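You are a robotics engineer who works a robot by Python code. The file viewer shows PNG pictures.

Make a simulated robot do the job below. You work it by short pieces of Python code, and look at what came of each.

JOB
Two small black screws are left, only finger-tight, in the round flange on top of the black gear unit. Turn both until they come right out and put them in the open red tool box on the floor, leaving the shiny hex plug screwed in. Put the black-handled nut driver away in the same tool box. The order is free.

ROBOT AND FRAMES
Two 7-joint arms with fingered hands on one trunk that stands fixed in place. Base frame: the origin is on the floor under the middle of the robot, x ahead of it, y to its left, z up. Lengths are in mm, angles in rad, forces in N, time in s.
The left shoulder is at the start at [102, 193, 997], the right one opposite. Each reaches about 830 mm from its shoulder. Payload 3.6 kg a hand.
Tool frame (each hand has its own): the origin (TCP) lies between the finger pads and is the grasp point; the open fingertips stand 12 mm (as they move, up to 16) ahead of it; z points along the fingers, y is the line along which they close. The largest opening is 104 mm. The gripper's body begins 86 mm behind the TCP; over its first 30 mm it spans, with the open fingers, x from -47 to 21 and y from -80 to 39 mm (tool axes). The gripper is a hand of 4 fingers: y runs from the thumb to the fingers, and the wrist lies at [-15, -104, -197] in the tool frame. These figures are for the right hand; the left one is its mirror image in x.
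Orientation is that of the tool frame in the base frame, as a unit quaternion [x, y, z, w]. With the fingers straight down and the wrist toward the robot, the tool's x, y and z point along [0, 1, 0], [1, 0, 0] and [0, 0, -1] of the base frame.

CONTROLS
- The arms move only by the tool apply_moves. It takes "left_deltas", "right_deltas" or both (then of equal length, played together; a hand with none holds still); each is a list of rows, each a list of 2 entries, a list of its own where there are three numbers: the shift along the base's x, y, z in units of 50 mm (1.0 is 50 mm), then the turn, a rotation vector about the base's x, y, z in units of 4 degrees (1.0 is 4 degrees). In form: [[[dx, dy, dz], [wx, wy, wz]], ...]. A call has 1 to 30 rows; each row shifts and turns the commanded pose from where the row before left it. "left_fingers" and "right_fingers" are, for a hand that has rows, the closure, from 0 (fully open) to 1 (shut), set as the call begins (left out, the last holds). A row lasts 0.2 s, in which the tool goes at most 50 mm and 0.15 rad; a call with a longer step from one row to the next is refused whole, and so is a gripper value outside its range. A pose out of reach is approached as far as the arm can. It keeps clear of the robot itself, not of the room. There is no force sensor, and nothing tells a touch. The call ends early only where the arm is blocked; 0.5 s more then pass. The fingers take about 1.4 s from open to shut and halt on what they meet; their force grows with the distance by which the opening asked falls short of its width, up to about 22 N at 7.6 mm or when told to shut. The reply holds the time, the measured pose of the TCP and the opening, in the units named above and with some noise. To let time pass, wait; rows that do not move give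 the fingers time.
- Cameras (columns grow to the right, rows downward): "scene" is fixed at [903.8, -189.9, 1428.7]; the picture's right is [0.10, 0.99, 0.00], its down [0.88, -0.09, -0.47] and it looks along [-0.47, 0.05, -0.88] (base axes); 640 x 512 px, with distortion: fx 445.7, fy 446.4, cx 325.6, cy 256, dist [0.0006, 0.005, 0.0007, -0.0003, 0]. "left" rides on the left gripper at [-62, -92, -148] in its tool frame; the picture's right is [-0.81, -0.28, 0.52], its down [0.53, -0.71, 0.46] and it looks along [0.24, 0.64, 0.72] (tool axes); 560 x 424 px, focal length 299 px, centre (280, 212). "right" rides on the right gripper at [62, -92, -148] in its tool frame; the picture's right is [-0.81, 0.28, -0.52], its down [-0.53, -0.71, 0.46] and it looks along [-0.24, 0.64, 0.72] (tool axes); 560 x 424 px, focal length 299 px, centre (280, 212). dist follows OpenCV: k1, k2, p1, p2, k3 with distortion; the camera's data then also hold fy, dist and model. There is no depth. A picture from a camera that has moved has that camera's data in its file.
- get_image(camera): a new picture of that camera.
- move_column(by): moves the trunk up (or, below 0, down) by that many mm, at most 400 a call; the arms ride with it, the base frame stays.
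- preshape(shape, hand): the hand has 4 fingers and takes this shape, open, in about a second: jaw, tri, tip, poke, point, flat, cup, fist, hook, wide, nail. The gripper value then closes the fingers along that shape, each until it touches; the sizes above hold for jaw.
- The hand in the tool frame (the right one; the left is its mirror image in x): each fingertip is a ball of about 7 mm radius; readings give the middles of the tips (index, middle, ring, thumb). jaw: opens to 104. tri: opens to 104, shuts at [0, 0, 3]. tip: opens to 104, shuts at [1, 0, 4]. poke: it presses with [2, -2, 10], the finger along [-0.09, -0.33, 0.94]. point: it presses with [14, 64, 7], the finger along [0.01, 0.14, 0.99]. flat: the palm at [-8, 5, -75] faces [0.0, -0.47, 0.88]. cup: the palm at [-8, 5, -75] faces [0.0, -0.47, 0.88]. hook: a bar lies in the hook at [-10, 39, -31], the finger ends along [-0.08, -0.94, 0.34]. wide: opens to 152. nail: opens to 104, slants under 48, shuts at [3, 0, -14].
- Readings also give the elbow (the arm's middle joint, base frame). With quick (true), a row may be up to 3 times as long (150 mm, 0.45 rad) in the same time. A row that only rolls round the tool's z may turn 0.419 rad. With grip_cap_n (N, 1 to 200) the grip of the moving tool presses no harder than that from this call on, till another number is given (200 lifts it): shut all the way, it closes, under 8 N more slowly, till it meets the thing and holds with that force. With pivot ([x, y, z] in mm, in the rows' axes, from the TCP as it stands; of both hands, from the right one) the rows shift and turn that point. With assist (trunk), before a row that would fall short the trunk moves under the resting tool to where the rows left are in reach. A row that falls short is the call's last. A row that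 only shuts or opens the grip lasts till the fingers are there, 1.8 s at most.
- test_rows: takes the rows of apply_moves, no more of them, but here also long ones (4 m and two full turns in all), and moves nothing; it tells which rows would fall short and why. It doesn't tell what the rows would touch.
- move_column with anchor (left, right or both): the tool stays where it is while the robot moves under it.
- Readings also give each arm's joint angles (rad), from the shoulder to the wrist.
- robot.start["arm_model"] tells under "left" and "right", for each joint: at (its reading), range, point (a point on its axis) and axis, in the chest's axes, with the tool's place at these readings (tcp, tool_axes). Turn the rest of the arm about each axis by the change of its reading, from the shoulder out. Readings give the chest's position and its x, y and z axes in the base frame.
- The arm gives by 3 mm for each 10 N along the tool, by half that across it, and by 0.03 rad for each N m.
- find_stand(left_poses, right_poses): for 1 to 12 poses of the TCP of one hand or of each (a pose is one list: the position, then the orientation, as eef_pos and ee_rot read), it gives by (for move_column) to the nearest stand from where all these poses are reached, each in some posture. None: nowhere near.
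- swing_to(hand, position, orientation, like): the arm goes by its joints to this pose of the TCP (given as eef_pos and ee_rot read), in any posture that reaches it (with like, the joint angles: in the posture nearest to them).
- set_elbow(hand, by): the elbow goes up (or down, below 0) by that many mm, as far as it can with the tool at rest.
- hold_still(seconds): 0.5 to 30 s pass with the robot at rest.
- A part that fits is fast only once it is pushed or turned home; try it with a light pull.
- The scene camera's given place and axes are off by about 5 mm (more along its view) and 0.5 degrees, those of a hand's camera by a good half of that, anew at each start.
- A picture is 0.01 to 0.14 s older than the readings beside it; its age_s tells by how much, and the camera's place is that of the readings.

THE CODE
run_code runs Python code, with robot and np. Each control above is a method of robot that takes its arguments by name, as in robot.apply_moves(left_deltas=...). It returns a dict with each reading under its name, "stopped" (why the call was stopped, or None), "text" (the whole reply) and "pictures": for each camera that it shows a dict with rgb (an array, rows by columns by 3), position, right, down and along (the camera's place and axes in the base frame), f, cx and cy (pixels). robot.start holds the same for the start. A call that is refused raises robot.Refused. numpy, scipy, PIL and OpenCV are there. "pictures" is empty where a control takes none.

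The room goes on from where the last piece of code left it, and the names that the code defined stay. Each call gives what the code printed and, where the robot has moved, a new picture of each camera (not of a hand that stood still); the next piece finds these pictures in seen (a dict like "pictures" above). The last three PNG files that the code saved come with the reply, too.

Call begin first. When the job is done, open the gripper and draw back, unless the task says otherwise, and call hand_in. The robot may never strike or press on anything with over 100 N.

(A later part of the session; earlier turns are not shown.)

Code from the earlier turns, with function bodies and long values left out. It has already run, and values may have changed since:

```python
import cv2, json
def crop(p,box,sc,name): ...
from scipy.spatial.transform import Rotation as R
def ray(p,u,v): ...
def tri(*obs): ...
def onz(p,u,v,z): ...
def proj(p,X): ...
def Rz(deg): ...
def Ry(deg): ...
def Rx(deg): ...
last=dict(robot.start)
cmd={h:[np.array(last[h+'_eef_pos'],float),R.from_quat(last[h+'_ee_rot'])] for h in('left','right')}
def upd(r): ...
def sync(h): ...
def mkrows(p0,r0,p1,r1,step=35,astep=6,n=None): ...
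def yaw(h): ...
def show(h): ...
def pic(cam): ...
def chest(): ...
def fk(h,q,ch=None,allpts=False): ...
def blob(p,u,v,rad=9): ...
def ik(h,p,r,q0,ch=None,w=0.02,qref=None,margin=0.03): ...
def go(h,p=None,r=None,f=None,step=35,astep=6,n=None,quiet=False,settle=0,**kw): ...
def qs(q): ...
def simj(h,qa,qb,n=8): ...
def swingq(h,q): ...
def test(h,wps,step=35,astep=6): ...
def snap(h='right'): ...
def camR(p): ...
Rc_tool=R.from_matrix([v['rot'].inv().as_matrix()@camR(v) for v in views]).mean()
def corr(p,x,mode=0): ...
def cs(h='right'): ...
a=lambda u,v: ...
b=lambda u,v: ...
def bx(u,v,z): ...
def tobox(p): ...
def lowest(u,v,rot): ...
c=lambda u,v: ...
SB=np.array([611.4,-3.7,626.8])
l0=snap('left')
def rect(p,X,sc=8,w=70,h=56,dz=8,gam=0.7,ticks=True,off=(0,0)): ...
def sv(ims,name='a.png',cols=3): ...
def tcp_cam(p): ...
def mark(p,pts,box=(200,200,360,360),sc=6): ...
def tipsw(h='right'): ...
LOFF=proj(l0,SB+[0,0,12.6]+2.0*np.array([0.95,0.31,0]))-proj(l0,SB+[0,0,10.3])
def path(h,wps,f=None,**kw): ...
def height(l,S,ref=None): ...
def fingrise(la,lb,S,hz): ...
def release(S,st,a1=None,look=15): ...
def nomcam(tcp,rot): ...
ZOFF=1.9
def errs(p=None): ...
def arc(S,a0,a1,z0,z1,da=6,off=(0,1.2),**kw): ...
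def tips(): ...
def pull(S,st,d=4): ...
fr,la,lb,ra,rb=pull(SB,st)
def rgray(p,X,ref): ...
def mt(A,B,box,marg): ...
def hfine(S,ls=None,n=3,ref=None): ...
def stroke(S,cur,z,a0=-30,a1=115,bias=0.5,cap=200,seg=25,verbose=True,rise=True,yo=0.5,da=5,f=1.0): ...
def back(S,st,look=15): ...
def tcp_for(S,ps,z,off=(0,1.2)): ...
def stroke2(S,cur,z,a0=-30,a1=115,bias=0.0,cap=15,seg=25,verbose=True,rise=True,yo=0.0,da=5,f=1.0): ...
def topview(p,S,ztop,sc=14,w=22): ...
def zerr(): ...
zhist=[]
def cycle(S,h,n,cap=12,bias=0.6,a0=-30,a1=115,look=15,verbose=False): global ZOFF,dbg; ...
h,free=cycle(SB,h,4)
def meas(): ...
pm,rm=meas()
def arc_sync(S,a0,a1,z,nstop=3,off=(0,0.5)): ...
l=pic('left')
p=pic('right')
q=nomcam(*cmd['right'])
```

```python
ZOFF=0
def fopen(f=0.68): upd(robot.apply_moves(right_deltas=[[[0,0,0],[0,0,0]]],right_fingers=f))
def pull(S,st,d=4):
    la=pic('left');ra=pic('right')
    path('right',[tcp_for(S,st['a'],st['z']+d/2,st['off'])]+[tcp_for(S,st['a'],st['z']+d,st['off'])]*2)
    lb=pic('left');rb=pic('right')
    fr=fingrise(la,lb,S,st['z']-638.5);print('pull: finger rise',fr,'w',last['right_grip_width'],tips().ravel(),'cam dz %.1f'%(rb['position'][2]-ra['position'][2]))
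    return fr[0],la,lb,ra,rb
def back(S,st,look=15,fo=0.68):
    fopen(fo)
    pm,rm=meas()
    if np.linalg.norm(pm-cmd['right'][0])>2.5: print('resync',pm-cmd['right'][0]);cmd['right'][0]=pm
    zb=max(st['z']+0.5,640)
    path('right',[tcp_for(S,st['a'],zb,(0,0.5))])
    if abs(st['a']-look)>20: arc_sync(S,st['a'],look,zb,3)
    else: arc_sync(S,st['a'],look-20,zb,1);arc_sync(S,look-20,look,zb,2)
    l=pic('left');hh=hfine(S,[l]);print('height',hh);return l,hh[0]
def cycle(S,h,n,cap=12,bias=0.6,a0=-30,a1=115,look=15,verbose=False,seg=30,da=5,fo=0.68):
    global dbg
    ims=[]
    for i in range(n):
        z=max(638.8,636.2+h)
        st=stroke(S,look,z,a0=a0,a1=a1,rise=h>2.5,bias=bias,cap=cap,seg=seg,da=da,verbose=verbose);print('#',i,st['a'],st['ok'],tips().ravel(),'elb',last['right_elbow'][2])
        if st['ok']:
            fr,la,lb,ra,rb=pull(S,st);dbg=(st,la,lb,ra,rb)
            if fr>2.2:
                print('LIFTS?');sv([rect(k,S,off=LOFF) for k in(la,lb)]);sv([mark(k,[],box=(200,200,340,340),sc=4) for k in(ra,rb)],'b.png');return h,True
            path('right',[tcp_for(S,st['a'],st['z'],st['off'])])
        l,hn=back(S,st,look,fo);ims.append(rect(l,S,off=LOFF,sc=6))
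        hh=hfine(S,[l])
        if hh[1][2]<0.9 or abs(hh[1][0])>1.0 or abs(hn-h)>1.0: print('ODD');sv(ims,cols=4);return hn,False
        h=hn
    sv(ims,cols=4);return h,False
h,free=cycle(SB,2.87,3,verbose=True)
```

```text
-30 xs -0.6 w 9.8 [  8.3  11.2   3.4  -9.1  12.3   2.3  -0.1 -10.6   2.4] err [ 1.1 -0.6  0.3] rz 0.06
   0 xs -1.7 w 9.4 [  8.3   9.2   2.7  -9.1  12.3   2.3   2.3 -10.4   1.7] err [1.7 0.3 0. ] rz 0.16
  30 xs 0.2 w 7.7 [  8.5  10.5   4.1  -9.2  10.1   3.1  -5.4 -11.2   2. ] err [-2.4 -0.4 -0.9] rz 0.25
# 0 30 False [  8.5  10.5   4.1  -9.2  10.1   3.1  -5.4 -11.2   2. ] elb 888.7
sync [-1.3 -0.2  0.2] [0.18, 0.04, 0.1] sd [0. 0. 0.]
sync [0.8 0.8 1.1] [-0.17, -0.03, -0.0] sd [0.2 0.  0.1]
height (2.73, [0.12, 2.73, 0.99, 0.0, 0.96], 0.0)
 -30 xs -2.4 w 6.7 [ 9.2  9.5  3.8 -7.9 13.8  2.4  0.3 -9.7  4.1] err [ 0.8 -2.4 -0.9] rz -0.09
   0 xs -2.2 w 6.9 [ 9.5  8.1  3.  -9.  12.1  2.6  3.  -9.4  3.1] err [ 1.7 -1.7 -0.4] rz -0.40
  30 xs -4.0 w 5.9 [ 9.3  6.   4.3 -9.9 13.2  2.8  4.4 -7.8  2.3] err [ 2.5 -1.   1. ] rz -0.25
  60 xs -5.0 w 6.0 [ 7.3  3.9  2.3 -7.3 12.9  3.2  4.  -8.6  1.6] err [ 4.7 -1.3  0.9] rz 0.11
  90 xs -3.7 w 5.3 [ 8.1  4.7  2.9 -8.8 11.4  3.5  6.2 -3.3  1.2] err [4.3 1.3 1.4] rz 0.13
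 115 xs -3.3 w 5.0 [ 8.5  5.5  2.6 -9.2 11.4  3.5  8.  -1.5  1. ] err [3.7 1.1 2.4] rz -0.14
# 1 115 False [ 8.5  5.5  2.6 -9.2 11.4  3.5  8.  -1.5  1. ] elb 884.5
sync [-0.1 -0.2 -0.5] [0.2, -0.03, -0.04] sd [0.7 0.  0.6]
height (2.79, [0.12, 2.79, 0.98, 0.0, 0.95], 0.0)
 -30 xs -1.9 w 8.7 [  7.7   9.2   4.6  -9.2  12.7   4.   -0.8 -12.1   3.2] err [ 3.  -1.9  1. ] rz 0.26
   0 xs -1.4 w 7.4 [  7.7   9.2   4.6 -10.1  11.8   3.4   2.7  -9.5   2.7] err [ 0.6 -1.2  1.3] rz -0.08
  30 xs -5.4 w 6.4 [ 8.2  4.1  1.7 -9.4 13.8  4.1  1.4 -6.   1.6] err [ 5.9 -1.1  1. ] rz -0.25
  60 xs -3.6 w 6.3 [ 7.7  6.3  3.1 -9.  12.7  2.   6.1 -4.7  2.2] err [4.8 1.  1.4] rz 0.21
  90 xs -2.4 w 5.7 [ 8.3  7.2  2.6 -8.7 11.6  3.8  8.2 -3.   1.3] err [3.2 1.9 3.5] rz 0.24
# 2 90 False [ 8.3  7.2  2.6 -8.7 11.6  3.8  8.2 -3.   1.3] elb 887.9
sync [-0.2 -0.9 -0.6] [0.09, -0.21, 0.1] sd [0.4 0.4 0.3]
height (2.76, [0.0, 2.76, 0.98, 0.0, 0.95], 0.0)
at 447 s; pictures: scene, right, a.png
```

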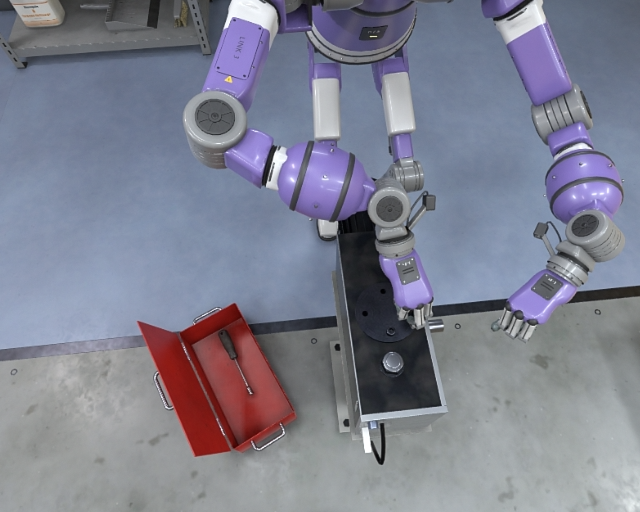

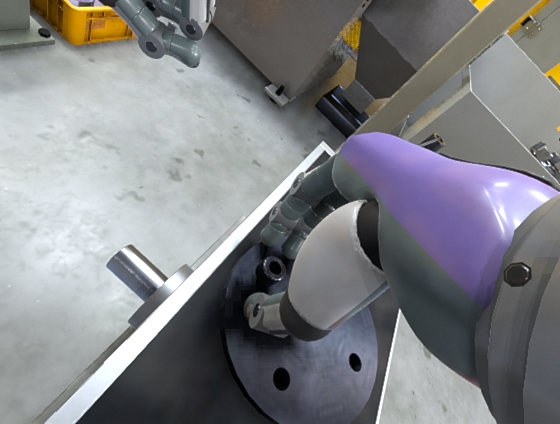

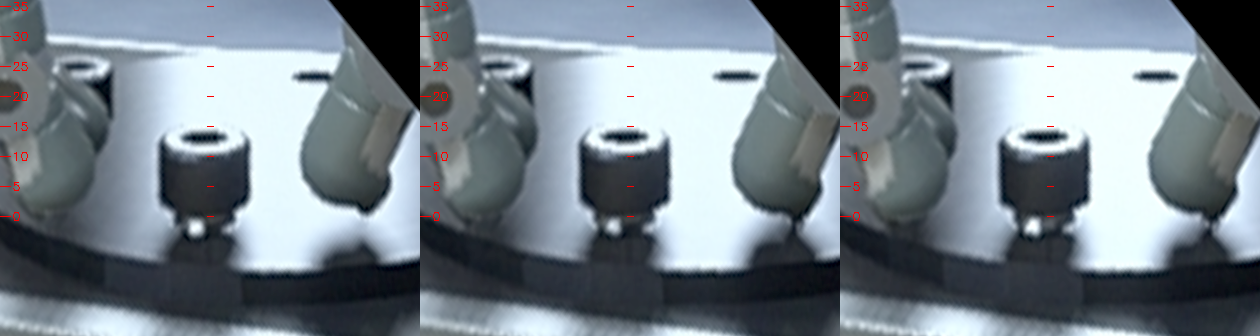

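```python
path('right',[tcp_for(SB,15,639,(0,0.8))])
go('right',f=1.0,n=1,grip_cap_n=10,settle=1,quiet=True)
ims=[]
for z in (639,641,643,645):
    path('right',[tcp_for(SB,15,z,(0,0.8))]*2)
    l=pic('left');print(z,errs(),tips().ravel(),hfine(SB,[l]));ims.append(rect(l,SB,off=LOFF,sc=6))
sv(ims,cols=4)
```

```text
639 tool-frame err eef [1.7 0.9 0. ] cam [ 1.7 -0.8 -0.1] rz -0.12 [  9.6   7.4   4.   -9.1  11.9   3.9  -1.2 -11.9   2.7] (2.75, [0.38, 2.75, 0.82, 0.0, 0.91], 0.0)
641 tool-frame err eef [1.6 0.8 1.9] cam [ 1.6 -0.9  1.8] rz 0.04 [  9.6   7.4   4.   -9.1  11.9   3.9   0.4 -11.8   3.1] (2.97, [0.62, 2.97, 0.81, 0.0, 0.92], 0.0)
643 tool-frame err eef [1.5 0.7 3.7] cam [ 1.5 -1.   3.5] rz 0.04 [  9.1   7.7   3.5  -9.1  11.9   3.9   0.4 -11.8   3.1] (3.03, [0.75, 3.03, 0.79, 0.0, 0.92], 0.0)
645 tool-frame err eef [0.9 0.4 5.8] cam [ 1.6 -1.3  5. ] rz 0.05 [  9.1   7.7   3.5  -9.1  11.9   3.9   0.4 -11.8   3.1] (3.16, [0.75, 3.16, 0.8, 0.0, 0.92], 0.0)
at 452 s; pictures: scene, right, a.png
```

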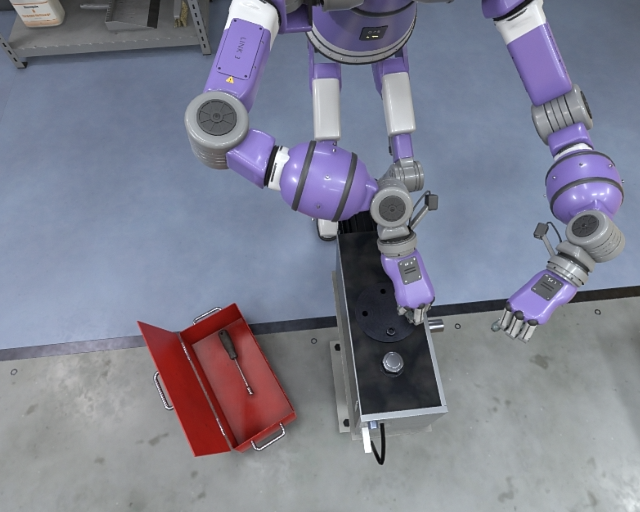

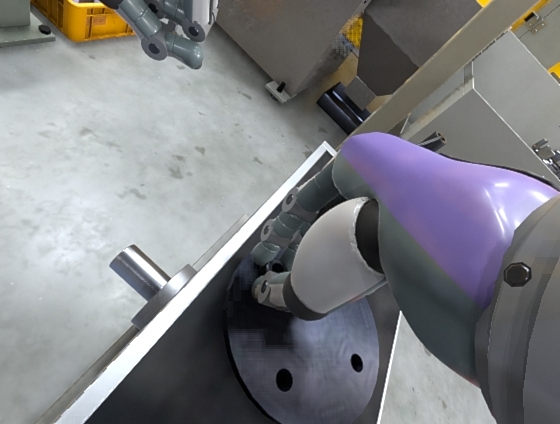

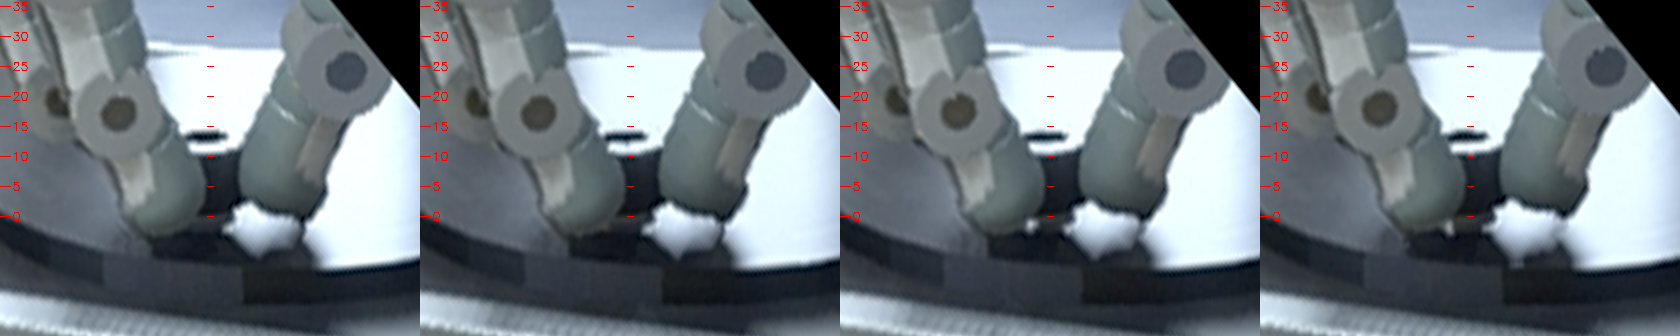

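```python
def turnfb(S,a,a1,z,ox,oy=0.8,seg=10,dzs=0.0,gain=0.5,tgt=-0.6,pics=False,stop_rise=None):
    ims=[];ok=True
    while a<a1:
        t=tips();xs=(t[0,1]-t[1,1])/1.8
        ox=float(np.clip(ox-gain*(xs-tgt),-4,4))
        an=min(a+seg,a1);zn=z+dzs*(an-a)
        arc(S,a,an,z,zn,da=5,off=(ox,oy));a,z=an,zn
        t=tips();xs=(t[0,1]-t[1,1])/1.8
        pm,rm=meas();e=cmd['right'][1].inv().apply(pm-cmd['right'][0])
        print('%4d ox %.1f xs %.1f'%(a,ox,xs),t.ravel(),'err',e,'z %.1f rz %.2f'%(pm[2],np.degrees((rm*cmd['right'][1].inv()).as_rotvec())[2]))
        if pics: ims.append(rect(pic('left'),S,off=LOFF,sc=5))
        if t[2,0]<-4 or t[2,0]>7 or t[2,1]>-5: ok=False;break
    if pics: sv(ims,cols=5)
    return dict(a=a,z=z,off=(ox,oy),ok=ok)
path('right',[tcp_for(SB,15,642.5,(0.5,0.8))])
st=turnfb(SB,15,115,642.5,0.5,pics=True)
```

```text
25 ox 1.4 xs -1.2 [  8.4   8.9   4.5  -9.6  11.1   3.6   1.6 -12.    2.8] err [ 2.  -0.3  3.6] z 638.9 rz 0.02
  35 ox 1.7 xs -0.3 [  8.4   8.9   4.5 -10.5   9.4   4.4   2.7 -12.3   2.9] err [2.1 0.2 2.7] z 639.8 rz 0.12
  45 ox 1.5 xs -0.1 [  8.4   8.9   4.5 -10.2   9.1   2.4   2.7 -12.3   2.9] err [1.1 0.3 2.1] z 640.4 rz -0.28
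  55 ox 1.3 xs -0.4 [  8.4   8.9   4.5 -10.1   9.7   3.2   3.6 -12.3   3.7] err [ 1.5 -0.8  2.4] z 640.1 rz -0.25
  65 ox 1.2 xs -2.1 [  8.    7.6   3.6  -9.3  11.3   3.3   2.2 -10.7   2.2] err [ 2.3 -0.7  2.8] z 639.7 rz -0.29
  75 ox 1.9 xs -3.1 [  8.    5.7   5.1  -8.2  11.2   4.5   2.7 -11.3   3.3] err [ 3.6 -0.5  2.3] z 640.2 rz 0.03
  85 ox 3.1 xs -2.4 [  9.1   6.8   5.6  -8.2  11.2   4.5   4.3 -10.8   2.9] err [4.3 0.3 3. ] z 639.5 rz -0.00
  95 ox 4.0 xs -0.4 [  9.4   8.7   4.6  -7.4   9.4   3.9   2.3 -12.1   3. ] err [3.6 0.2 2.5] z 640.0 rz 0.02
 105 ox 3.9 xs -0.4 [  9.4   8.7   4.6  -7.4   9.4   3.9   3.2 -12.6   3.2] err [2.7 0.3 2.3] z 640.2 rz -0.34
 115 ox 3.8 xs 1.4 [10.1  9.9  4.8 -9.6  7.3  3.4 -7.8 -8.4  1.2] err [0.3 0.3 2.3] z 640.2 rz -0.03
at 460 s; pictures: scene, right, a.png
```

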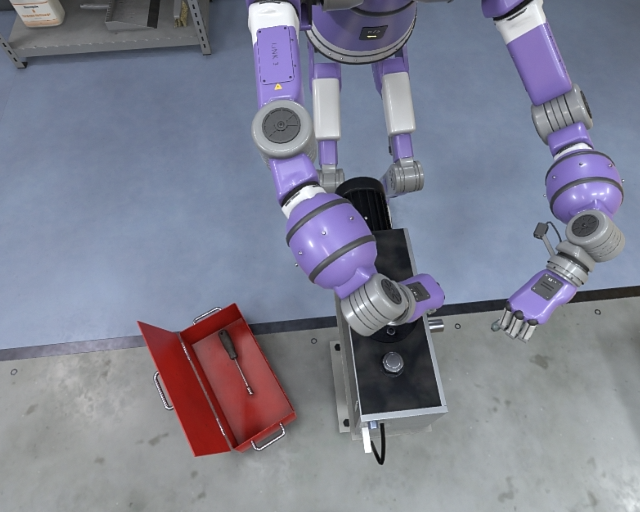

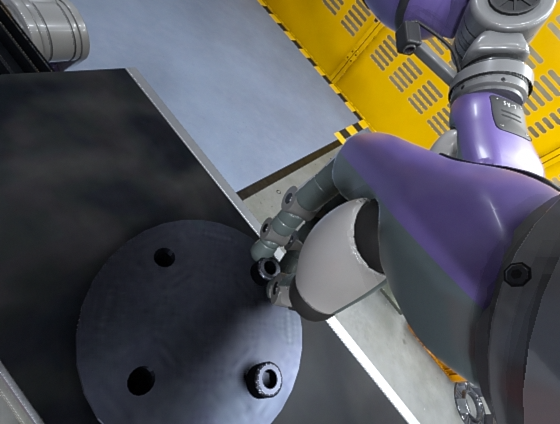

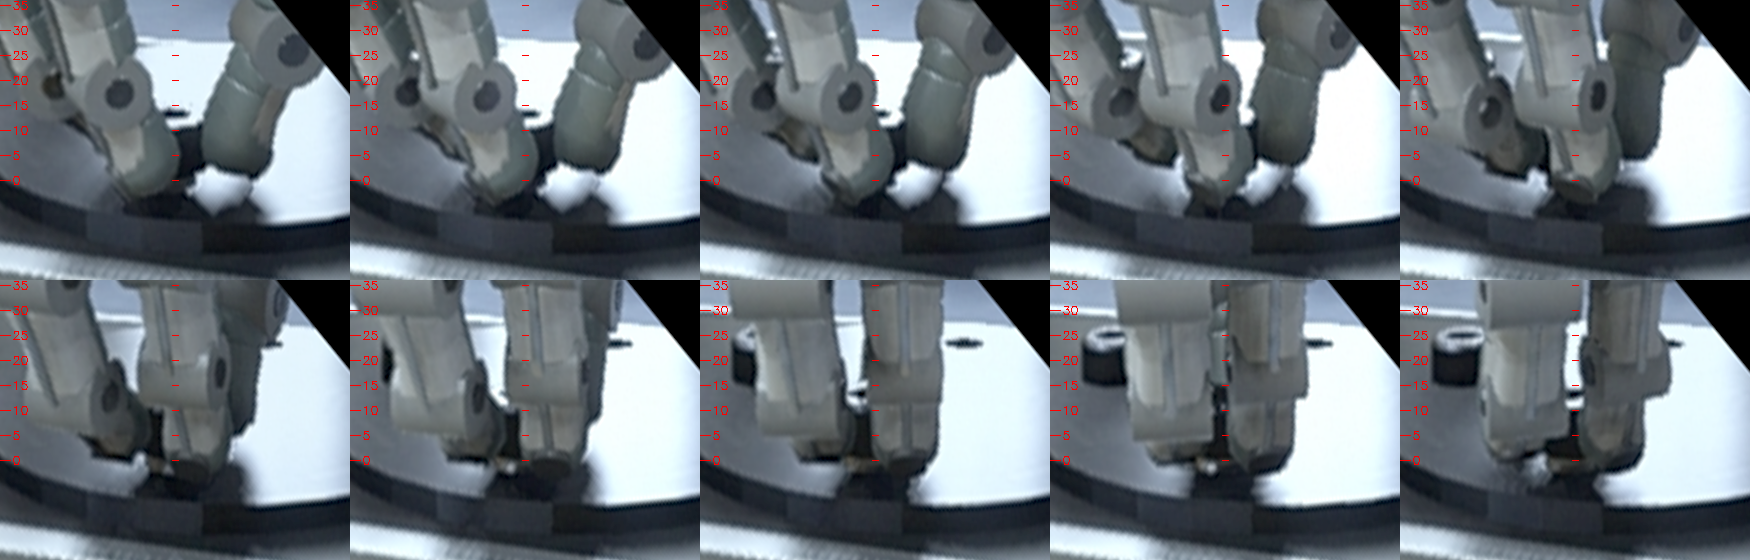

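```python
path('right',[tcp_for(SB,115,640.2,(0.5,0.8))]);st['z']=640.2
l,h=back(SB,st)
sv([rect(l0,SB,off=LOFF,sc=14,w=40,h=36,dz=6),rect(l,SB,off=LOFF,sc=14,w=40,h=36,dz=6)])
```

```text
sync [-0.1  1.  -0.9] [-0.12, -0.14, 0.0] sd [0.2 0.3 0.4]
height (2.86, [0.12, 2.86, 0.98, 0.0, 0.95], 0.0)
at 468 s; pictures: scene, right, a.png
```

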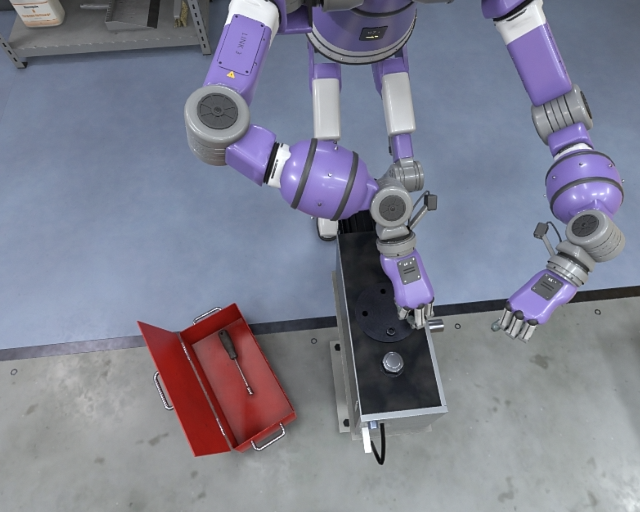

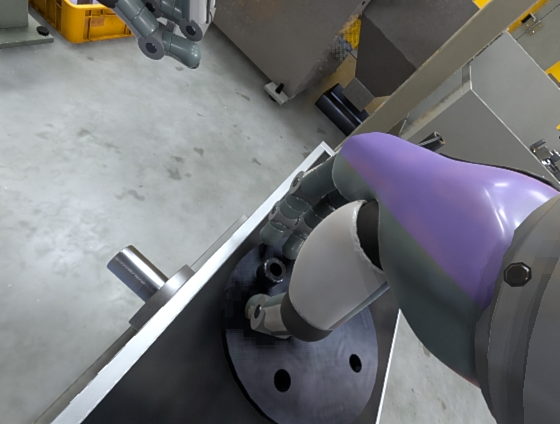

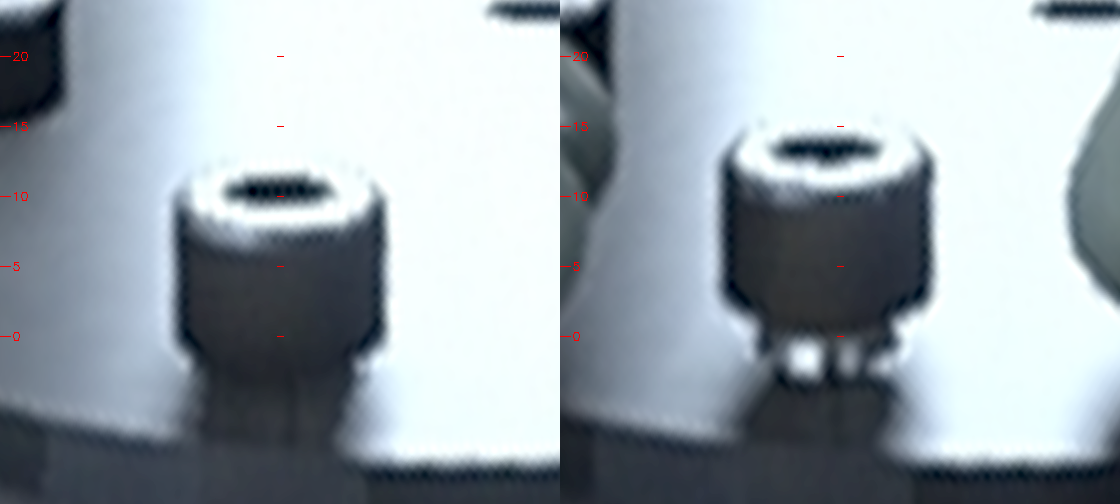

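```python
def sock(p,guess=(272,270)):
    # centre of the dark socket in the right picture
    g=p['rgb'].astype(np.float32).mean(2);u0,v0=guess
    w=cv2.resize(g[v0-16:v0+17,u0-16:u0+17],None,fx=4,fy=4,interpolation=cv2.INTER_CUBIC)
    best=None
    yy,xx=np.mgrid[-48:49,-48:49]/4
    c,s=np.cos(np.radians(-28)),np.sin(np.radians(-28))
    rr=np.hypot((xx*c+yy*s)/0.82,(-xx*s+yy*c))
    k=np.where(rr<6.3,-1/np.sum(rr<6.3),0)+np.where((rr>7.3)&(rr<10.5),1/np.sum((rr>7.3)&(rr<10.5)),0)
    m=cv2.filter2D(np.log(w.clip(1)+15),-1,k.astype(np.float32))
    m[:24]=m[-24:]=-9;m[:,:24]=m[:,-24:]=-9
    y,x=np.unravel_index(m.argmax(),m.shape)
    return u0-16+(x+.5)/4-.5,v0-16+(y+.5)/4-.5,float(m.max())
def vis_off(S,h,p=None):
    p=p or pic('right');u,v,sc_=sock(p);q=nomcam(*cmd['right'])
    X=onz(q,u,v,S[2]+10.3+h);e=(S-X);e[2]=0
    return cmd['right'][1].inv().apply(e)[:2],(u,v,round(sc_,2))   # hand error in tool x,y
ims=[]
for ox in (0.0,0.8,1.6,-0.8):
    path('right',[tcp_for(SB,15,639.3,(ox,0.8))]*2)
    p=pic('right');vo=vis_off(SB,h,p);pm,rm=meas();e0=cmd['right'][1].inv().apply(pm-cmd['right'][0])
    upd(robot.apply_moves(right_deltas=[[[0,0,0],[0,0,0]]]*2,right_fingers=1.0,grip_cap_n=12))
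    t=tips();pm,rm=meas();e=cmd['right'][1].inv().apply(pm-cmd['right'][0])
    print('ox',ox,'vis',vo,'open err',e0,'| xs %.1f'%((t[0,1]-t[1,1])/1.8),t.ravel(),'err',e)
    ims+=[mark(p,[],box=(240,230,310,310),sc=5),mark(pic('right'),[],box=(240,230,310,310),sc=5)]
    cv2.drawMarker(ims[-2],(int((vo[1][0]-240+.5)*5),int((vo[1][1]-230+.5)*5)),(255,0,0),0,10,1)
    fopen();print('   h',hfine(SB,n=1))
sv(ims,cols=4)
```

```text
ox 0.0 vis (array([0.3, 0.1]), (np.float64(274.875), np.float64(268.375), 1.19)) open err [ 0.1  0.7 -0.5] | xs 0.0 [  8.5   9.4   3.3  -9.7   9.4   3.9   0.  -13.1   1.8] err [-0.5  1.4  1. ]
   h (2.95, [0.12, 2.95, 0.97, 0.0, 0.96], 0.0)
ox 0.8 vis (array([-0. , -0.6]), (np.float64(273.625), np.float64(266.625), 1.12)) open err [-0.5  0.2 -0.5] | xs 3.3 [  9.9  12.    3.2  -9.6   6.    3.6   0.5 -12.    2.5] err [-2.6  0.2  0.9]
   h (2.84, [0.0, 2.84, 0.98, 0.0, 0.96], 0.0)
ox 1.6 vis (array([-0.2, -1.3]), (np.float64(272.625), np.float64(264.875), 1.15)) open err [-1.  -0.9  0.4] | xs 2.2 [ 10.1  10.4   5.1  -8.3   6.5   3.6   0.5 -12.1   3.2] err [-1.1  0.2 -0.2]
   h (2.96, [0.12, 2.96, 0.98, 0.0, 0.96], 0.0)
ox -0.8 vis (array([-0.6, -0.8]), (np.float64(275.125), np.float64(267.125), 1.27)) open err [-1.6 -0.5 -0.1] | xs 0.0 [  8.5  10.2   3.9  -7.4  10.2   4.1  -0.3 -12.5   3.5] err [-1.4  1.2 -0.4]
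   h (2.88, [0.0, 2.88, 0.98, 0.0, 0.95], 0.0)
at 486 s; pictures: scene, right, a.png
```

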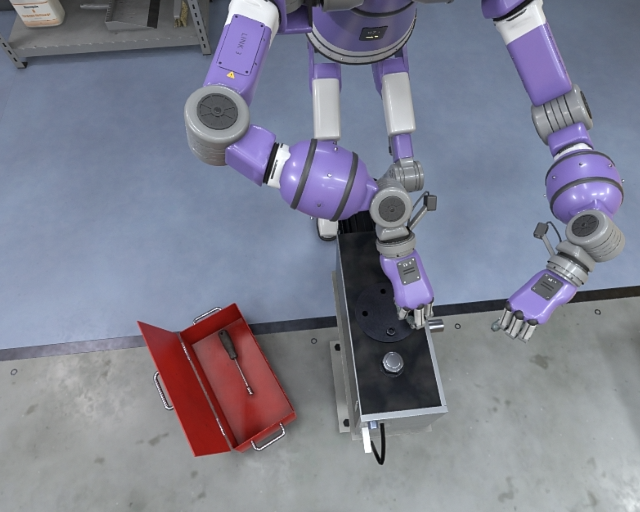

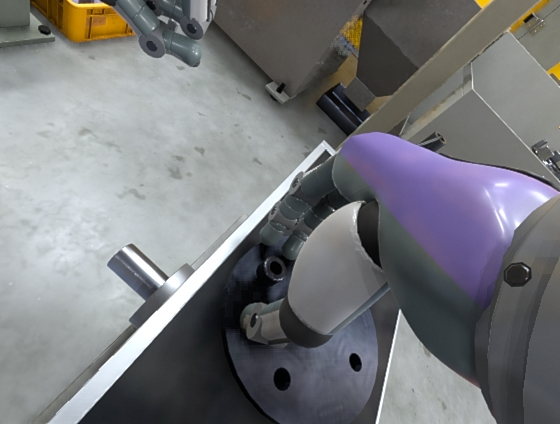

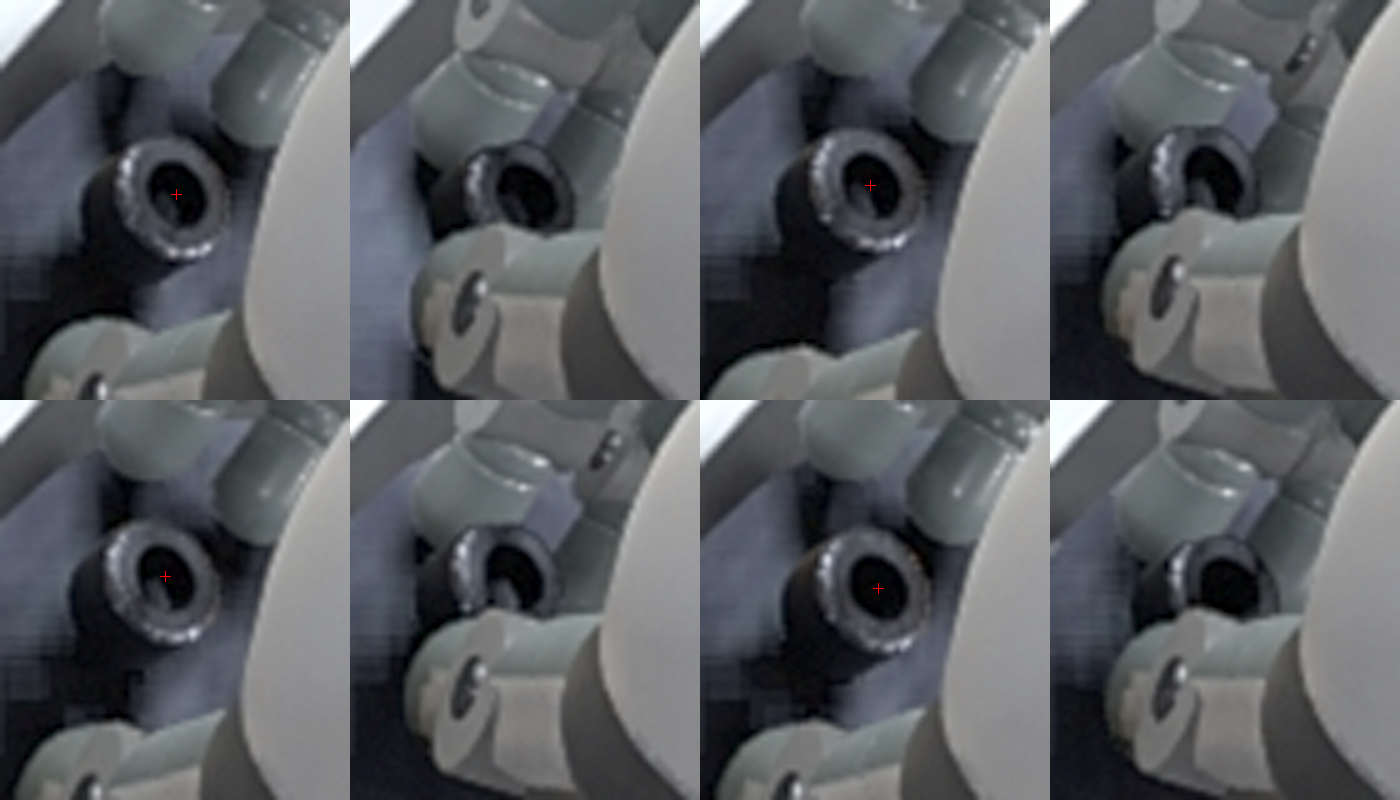

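```python
def fclose(cap=12,f=1.0): upd(robot.apply_moves(right_deltas=[[[0,0,0],[0,0,0]]]*2,right_fingers=f,grip_cap_n=cap))
def xs_(): t=tips();return (t[0,1]-t[1,1])/1.8
def grip(S,a,z,h,ox=-0.3,oy=0.8,cap=12,tries=3):
    for k in range(tries):
        path('right',[tcp_for(S,a,z,(ox,oy))]*2)
        vo,sk=vis_off(S,h)
        if sk[2]>0.6 and np.linalg.norm(vo)<3:
            cmd['right'][0]=cmd['right'][0]+cmd['right'][1].apply([vo[0]*0.7,vo[1]*0.5,0])
            path('right',[tcp_for(S,a,z,(ox,oy))]*2)
        fclose(cap);x=xs_()
        print('grip vis',vo,'xs %.1f'%x,tips().ravel())
        if -1.6<x<0.9 or k==tries-1: return ox
        fopen();ox=ox-0.25*np.sign(x)
def turnp(S,a,a1,z,ox0,oy=0.8,seg=15,dzs=1/240,K=0.5,tgt=-0.4,verbose=True,da=5):
    ok=True;ox=ox0
    sg=np.sign(a1-a)
    while abs(a1-a)>0.1:
        ox=float(ox0+np.clip(-K*(xs_()-tgt),-1.5,1.2))
        an=a+sg*min(seg,abs(a1-a));zn=z+dzs*(an-a)
        arc(S,a,an,z,zn,da=da,off=(ox,oy));a,z=an,zn
        t=tips()
        if verbose:
            pm,rm=meas();e=cmd['right'][1].inv().apply(pm-cmd['right'][0])
            print('%4d ox %.1f xs %.1f'%(a,ox,xs_()),t.ravel(),'err',e,'rz %.2f'%(np.degrees((rm*cmd['right'][1].inv()).as_rotvec())[2]))
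        if t[2,0]<-4 or t[2,0]>7 or t[2,1]>-6.5 or abs(xs_())>3.2: ok=False;break
    return dict(a=a,z=z,off=(ox,oy),ok=ok)
arc(SB,15,-30,639.5,639.3,da=8)
ox=grip(SB,-30,639.3,2.9)
st=turnp(SB,-30,115,639.3,ox)
if st['ok']: fr,la,lb,ra,rb=pull(SB,st)
sv([rect(k,SB,off=LOFF) for k in(la,lb)])
```

```text
grip vis [ 0.  -0.3] xs 0.3 [  8.7  10.4   4.3  -7.9   9.9   3.9  -0.7 -13.    3.4]
 -15 ox -0.6 xs 1.3 [  8.7  10.4   4.3  -9.    8.1   3.8   1.8 -12.3   3.1] err [-2.   0.1  0.6] rz -0.28
   0 ox -1.1 xs 1.0 [  8.7  10.4   4.3  -9.7   8.6   3.1   3.1 -11.    2.5] err [-1.3 -1.1  1.2] rz -0.08
  15 ox -1.0 xs 0.8 [  9.8   9.8   4.2  -9.1   8.4   4.6   3.1 -11.    2.5] err [-1.8 -0.3  1. ] rz -0.16
  30 ox -0.9 xs 0.1 [  8.9   8.6   4.6  -9.1   8.4   4.6   3.1 -11.6   3.1] err [-1.7 -0.7  0.9] rz -0.07
  45 ox -0.6 xs 2.6 [10.2 10.3  4.9 -9.2  5.6  3.  -7.2 -5.3 -0.4] err [-4.5  1.4  0.7] rz 0.07
at 496 s; pictures: scene, right, a.png
```

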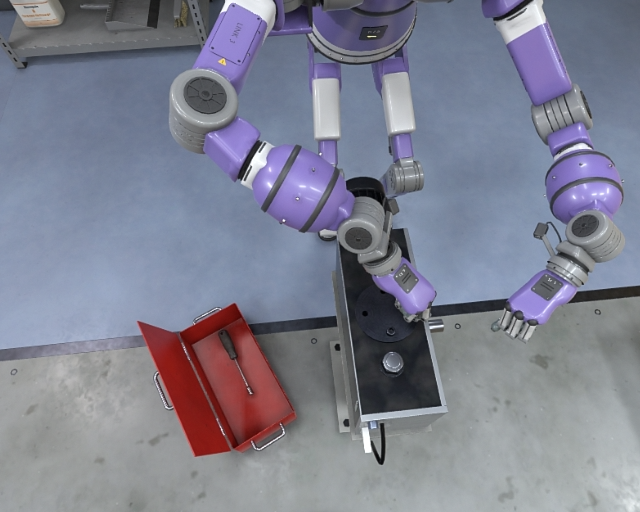

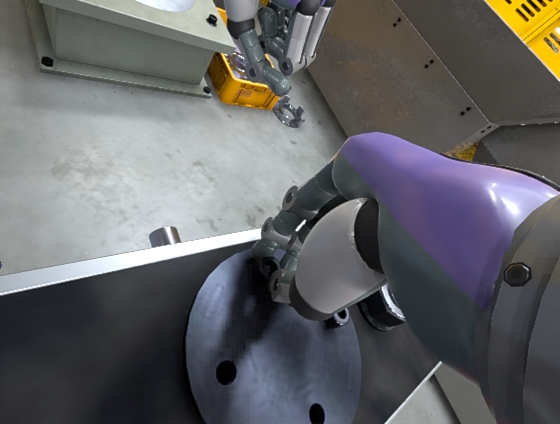

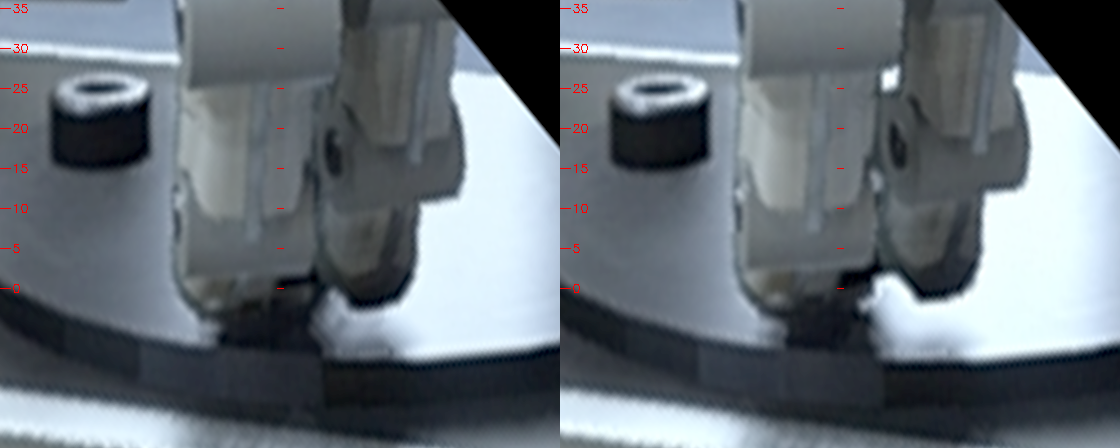

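```python
l,h=back(SB,st)
arc(SB,15,60,640,639.3,da=8)
ox=grip(SB,60,639.3,2.9)
st=turnp(SB,60,-30,639.3,ox,dzs=0,seg=30)
l,h=back(SB,st)
```

```text
sync [ 0.3 -1.5 -1.3] [0.12, 0.27, -0.11] sd [0.3 0.8 0.2]
height (3.19, [0.12, 3.19, 0.99, 0.0, 0.96], 0.0)
grip vis [0.1 1. ] xs -0.8 [  9.7   9.3   4.5 -10.1  10.8   2.9   0.4 -12.9   1.8]
  30 ox -0.1 xs -1.7 [  9.6   7.5   3.6  -9.2  10.6   3.3  -1.6 -12.5   2.1] err [ 0.5  0.2 -0.9] rz -0.00
   0 ox 0.4 xs -3.2 [  9.2   6.1   2.7  -8.9  11.8   3.9  -0.8 -10.7   2.4] err [ 2.1 -0.4 -1. ] rz 0.39
 -30 ox 0.9 xs -5.9 [ 7.9  2.4  2.4 -9.3 13.   4.3  2.5 -9.9  1.7] err [ 3.8 -0.5 -1.9] rz 0.28
sync [-0.8 -0.1  1. ] [-0.37, -0.02, 0.02] sd [0.2 0.2 0.5]
height (3.15, [0.0, 3.15, 0.98, 0.0, 0.95], 0.0)
at 514 s; pictures: scene, right
```

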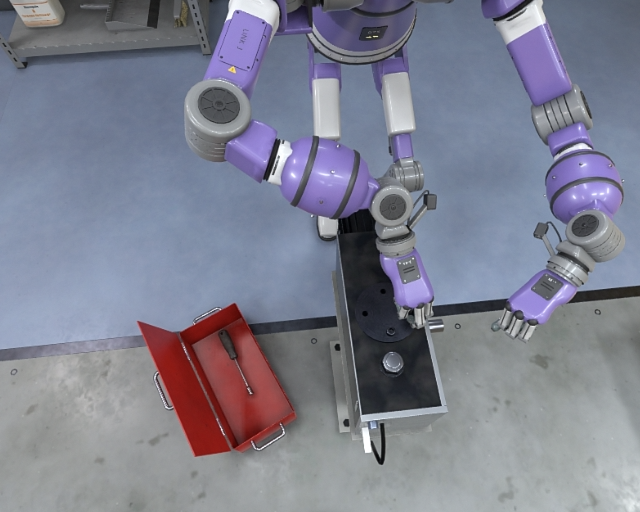

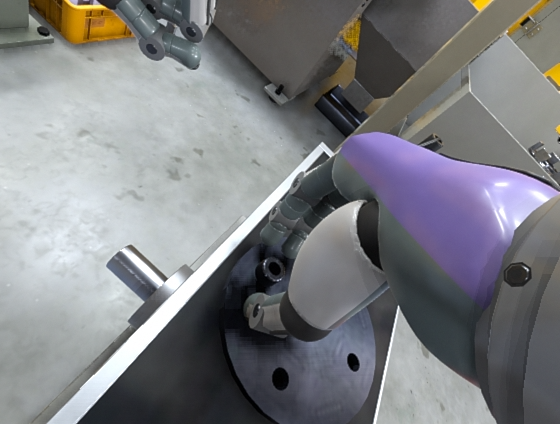

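```python
def grip(S,a,z,h,ox=-0.3,oy=0.8,cap=200,f=0.95,tries=3):
    for k in range(tries):
        path('right',[tcp_for(S,a,z,(ox,oy))]*2)
        vo,sk=vis_off(S,h)
        if sk[2]>0.6 and np.linalg.norm(vo)<3:
            cmd['right'][0]=cmd['right'][0]+cmd['right'][1].apply([vo[0]*0.7,vo[1]*0.5,0])
            path('right',[tcp_for(S,a,z,(ox,oy))]*2)
        fclose(cap,f);x=xs_()
        print('grip vis',vo,'xs %.1f'%x,tips().ravel())
        if -1.6<x<1.0 or k==tries-1: return ox
        fopen();ox=ox-0.25*np.sign(x)
arc(SB,15,-30,640,639.5,da=8)
ox=grip(SB,-30,639.5,3.15,f=0.95)
st=turnp(SB,-30,115,639.5,ox-0.5,K=0.3)
if st['ok']:
    fr,la,lb,ra,rb=pull(SB,st)
    if fr<2.2: path('right',[tcp_for(SB,st['a'],st['z'],st['off'])]);l,h=back(SB,st)
else: l,h=back(SB,st)
```

```text
grip vis [ 0.7 -0.5] xs -0.8 [  8.4  10.    3.1 -10.1  11.4   3.1   0.   -9.6   2.3]
 -15 ox -0.7 xs 0.0 [  7.2  10.7   4.1 -10.2  10.7   3.2   2.2 -10.    3. ] err [ 0.9 -1.8  0.7] rz 0.01
   0 ox -0.9 xs -0.6 [  9.   10.3   4.1  -9.4  11.3   3.6   3.1 -10.1   3.2] err [-1.5 -1.6  1.1] rz -0.29
  15 ox -0.8 xs -1.9 [  8.9   9.4   2.8  -7.2  12.8   3.8   1.1 -11.1   2.5] err [ 1.2 -1.1  2. ] rz -0.04
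  30 ox -0.4 xs -0.3 [  9.9  10.2   3.3  -9.3  10.8   2.4   0.7 -10.3   2.5] err [ 0.3 -1.1  2.2] rz -0.12
  45 ox -0.8 xs -1.2 [  9.9  10.2   3.3  -8.9  12.4   2.7   0.1 -11.2   2.8] err [-0.9 -1.4  1.6] rz -0.08
  60 ox -0.6 xs -1.3 [  8.4  10.    3.7  -8.9  12.4   2.7   1.5 -10.8   2. ] err [ 1.  -1.6  0.6] rz -0.08
  75 ox -0.5 xs -0.1 [  9.2  10.8   2.8  -9.1  11.    3.2  -1.7 -11.2   1.1] err [-0.1 -2.2  0.6] rz -0.12
  90 ox -0.9 xs -0.3 [  8.6  10.4   2.9  -9.1  11.    3.2   0.3 -11.1   1.8] err [-1.3 -1.6  1.7] rz -0.31
 105 ox -0.8 xs 0.4 [  8.4  11.8   3.7 -10.   11.    3.1   0.3 -11.1   1.8] err [-0.4 -2.3  0.9] rz -0.17
 115 ox -1.1 xs 0.8 [  8.4  11.8   3.7  -8.8  10.3   2.8   0.3 -11.1   1.8] err [-1.1 -2.5  1.5] rz -0.42
pull: finger rise (0.5, 0.95) w 10.3 [  8.4  11.8   3.7  -8.2  12.5   3.    0.3 -11.1   1.8] cam dz 2.1
sync [ 0.8 -0.9 -0.6] [0.25, -0.08, -0.03] sd [0.6 0.2 0.4]
height (3.43, [0.12, 3.43, 0.98, 0.0, 0.96], 0.0)
at 536 s; pictures: scene
```

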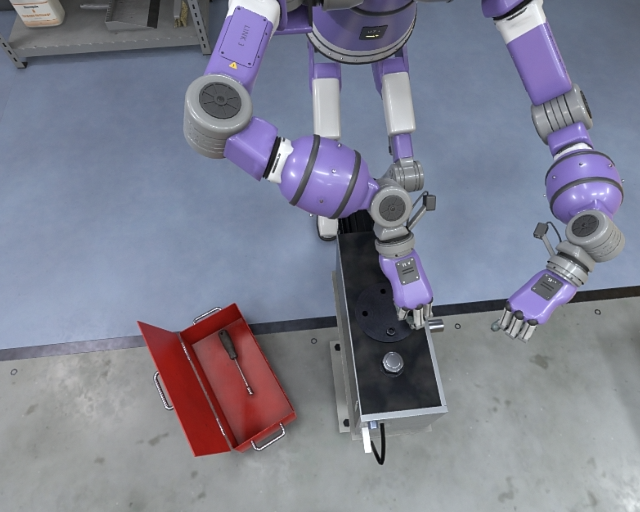

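```python
def cyc(S,h,n,f=0.96,oy=1.8,a0=-30,a1=115,look=15,verbose=False,seg=29,K=0.3,bias=0.5,da=5,fo=0.68):
    global dbg
    ims=[]
    for i in range(n):
        z=max(638.8,636.4+h)
        arc(S,look,a0,cmd['right'][0][2],z,da=8)
        ox=grip(S,a0,z,h,f=f,oy=oy)
        st=turnp(S,a0,a1,z,ox-bias,oy=oy,K=K,seg=seg,verbose=verbose,da=da)
        print('#',i,st['a'],st['ok'],tips().ravel(),'elb',last['right_elbow'][2])
        if st['ok']:
            fr,la,lb,ra,rb=pull(S,st);dbg=(st,la,lb,ra,rb)
            if fr>2.2:
                print('LIFTS?');sv([rect(k,S,off=LOFF) for k in(la,lb)]);sv([mark(k,[],box=(200,200,340,340),sc=4) for k in(ra,rb)],'b.png');return h,True
            path('right',[tcp_for(S,st['a'],st['z'],st['off'])])
        l,hn=back(S,st,look,fo);ims.append(rect(l,S,off=LOFF,sc=6))
        hh=hfine(S,[l])
        if hh[1][2]<0.9 or abs(hh[1][0])>0.7 or abs(hn-h)>1.0: print('ODD');sv(ims,cols=4);return hn,False
        h=hn
    sv(ims,cols=4);return h,False
h,free=cyc(SB,h,1,f=0.95,verbose=True)
if not free: h,free=cyc(SB,h,1,f=0.965,verbose=True)
```

```text
grip vis [-1.1 -0.7] xs 0.0 [  8.6  11.    3.   -9.7  11.    3.    0.9 -11.2   1.7]
  -1 ox -0.9 xs 0.6 [  8.6  11.    3.   -8.9  10.    3.    2.7 -10.1   2.3] err [-1.6 -0.2  0.9] rz -0.03
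  28 ox -1.1 xs -0.1 [  8.8   9.9   2.7  -8.9  10.    3.    1.8 -11.4   2.4] err [-0.8 -0.3  0.7] rz -0.36
  57 ox -0.9 xs 0.1 [  8.2   9.9   3.7  -9.8   9.8   2.7   0.8 -11.    1.5] err [-0.1 -0.3  1. ] rz -0.17
  86 ox -0.9 xs 1.1 [  8.2   9.9   3.7 -10.8   8.    1.6 -12.3  -5.7  -1.6] err [-1.7  1.6  0.8] rz -0.26
# 0 86 False [  8.2   9.9   3.7 -10.8   8.    1.6 -12.3  -5.7  -1.6] elb 911.1
sync [0.2 0.1 0. ] [-0.07, 0.04, -0.05] sd [0.4 0.5 0.4]
height (3.69, [0.25, 3.69, 0.98, 0.0, 0.96], 0.0)
grip vis [ 1.5 -1.3] xs -0.8 [ 11.   10.    4.3  -9.7  11.5   3.3  -0.4 -11.1   1.9]
  -1 ox -0.7 xs 0.2 [  8.8  10.7   4.   -8.7  10.3   3.7   2.8 -11.    2.5] err [-1.6  0.   0.5] rz -0.24
  28 ox -1.0 xs 0.2 [  9.1   9.9   4.  -10.5   9.6   3.5   0.6 -11.3   2.5] err [-1.1 -0.4  0. ] rz -0.34
  57 ox -1.0 xs 2.0 [ 9.1 11.2  3.5 -9.4  7.6  3.  -5.6 -8.8  1. ] err [-3.   1.1  1.3] rz -0.25
# 0 57 False [ 9.1 11.2  3.5 -9.4  7.6  3.  -5.6 -8.8  1. ] elb 970.4
sync [-0.  -0.7 -0.5] [-0.05, 0.1, -0.28] sd [0.2 0.4 0.5]
height (3.81, [0.12, 3.81, 0.98, 0.0, 0.96], 0.0)
at 566 s; pictures: scene, right, a.png
```

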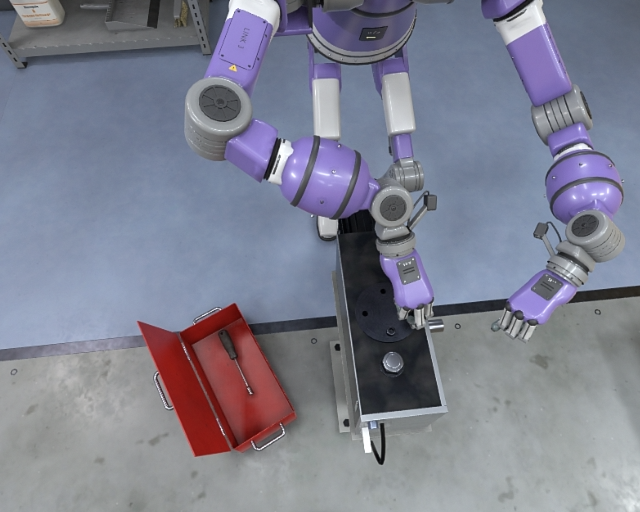

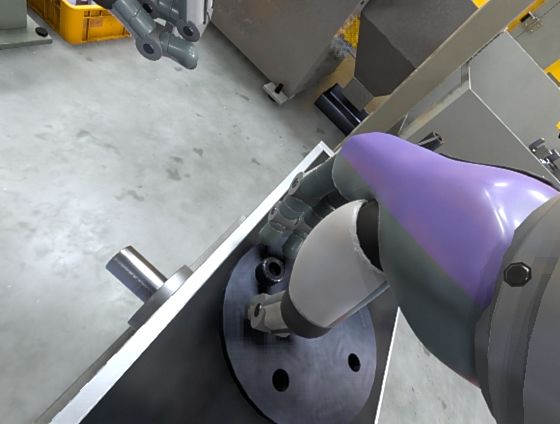

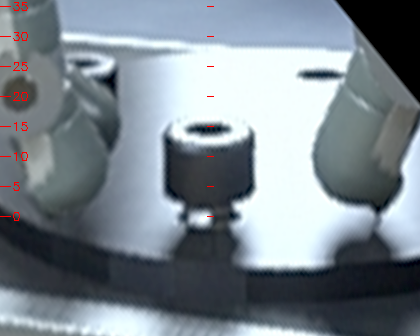

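```python
def qstroke(S,a0,a1,z,ox,ox1,oy,da=8.3):
    n=int(np.ceil((a1-a0)/da))
    wps=[tcp_for(S,a0+(a1-a0)*k/n,z+(a1-a0)/240*k/n,(ox+(ox1-ox)*min(1,k/3),oy)) for k in range(1,n+1)]
    path('right',wps);t=tips()
    ok=not(t[2,0]<-4 or t[2,0]>7 or t[2,1]>-6.5 or abs(xs_())>3.2)
    return dict(a=a1,z=z+(a1-a0)/240,off=(ox1,oy),ok=ok)
def cyc(S,h,n,f=0.95,cap=200,oy=1.3,a0=-30,a1=115,look=15,bias=1.0,da=8.3,fo=0.68):
    global dbg
    ims=[]
    for i in range(n):
        z=max(638.8,636.2+h)
        arc(S,look,a0,cmd['right'][0][2],z,da=8)
        ox=grip(S,a0,z,h,f=f,oy=oy,cap=cap)
        t0=last['time'];st=qstroke(S,a0,a1,z,ox,ox-bias,oy,da)
        pm,rm=meas()
        print('#',i,st['ok'],'xs %.1f'%xs_(),tips().ravel(),'err',cmd['right'][1].inv().apply(pm-cmd['right'][0]),'dt %.1f'%(last['time']-t0),'elb',last['right_elbow'][2])
        if st['ok']:
            fr,la,lb,ra,rb=pull(S,st);dbg=(st,la,lb,ra,rb)
            if fr>2.2:
                print('LIFTS?');sv([rect(k,S,off=LOFF) for k in(la,lb)]);sv([mark(k,[],box=(200,200,340,340),sc=4) for k in(ra,rb)],'b.png');return h,True
            path('right',[tcp_for(S,st['a'],st['z'],st['off'])])
        l,hn=back(S,st,look,fo);ims.append(rect(l,S,off=LOFF,sc=6))
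        hh=hfine(S,[l])
        if hh[1][2]<0.9 or abs(hh[1][0])>0.7 or abs(hn-h)>1.0: print('ODD');sv(ims,cols=4);return hn,False
        h=hn
    sv(ims,cols=4);return h,False
h,free=cyc(SB,h,2)
```

```text
grip vis [ 0.1 -1.1] xs -2.0 [  9.5   9.    2.8  -8.5  12.6   3.8   1.2 -12.3   1.7]
grip vis [ 0.6 -0.1] xs 0.7 [  8.9  11.9   3.2  -9.1  10.6   3.   -0.3 -11.2   2.1]
# 0 True xs 0.0 [  9.1  11.    2.4  -8.7  11.    2.6   1.8 -10.7   1.6] err [-1.9 -2.3  0.3] dt 4.1 elb 897.8
pull: finger rise (3.125, 0.86) w 8.3 [  8.5  10.8   2.8  -7.6  10.    2.8 -11.1  -6.4  -0.1] cam dz 1.5
LIFTS?
at 580 s; pictures: scene, right, a.png, b.png
```

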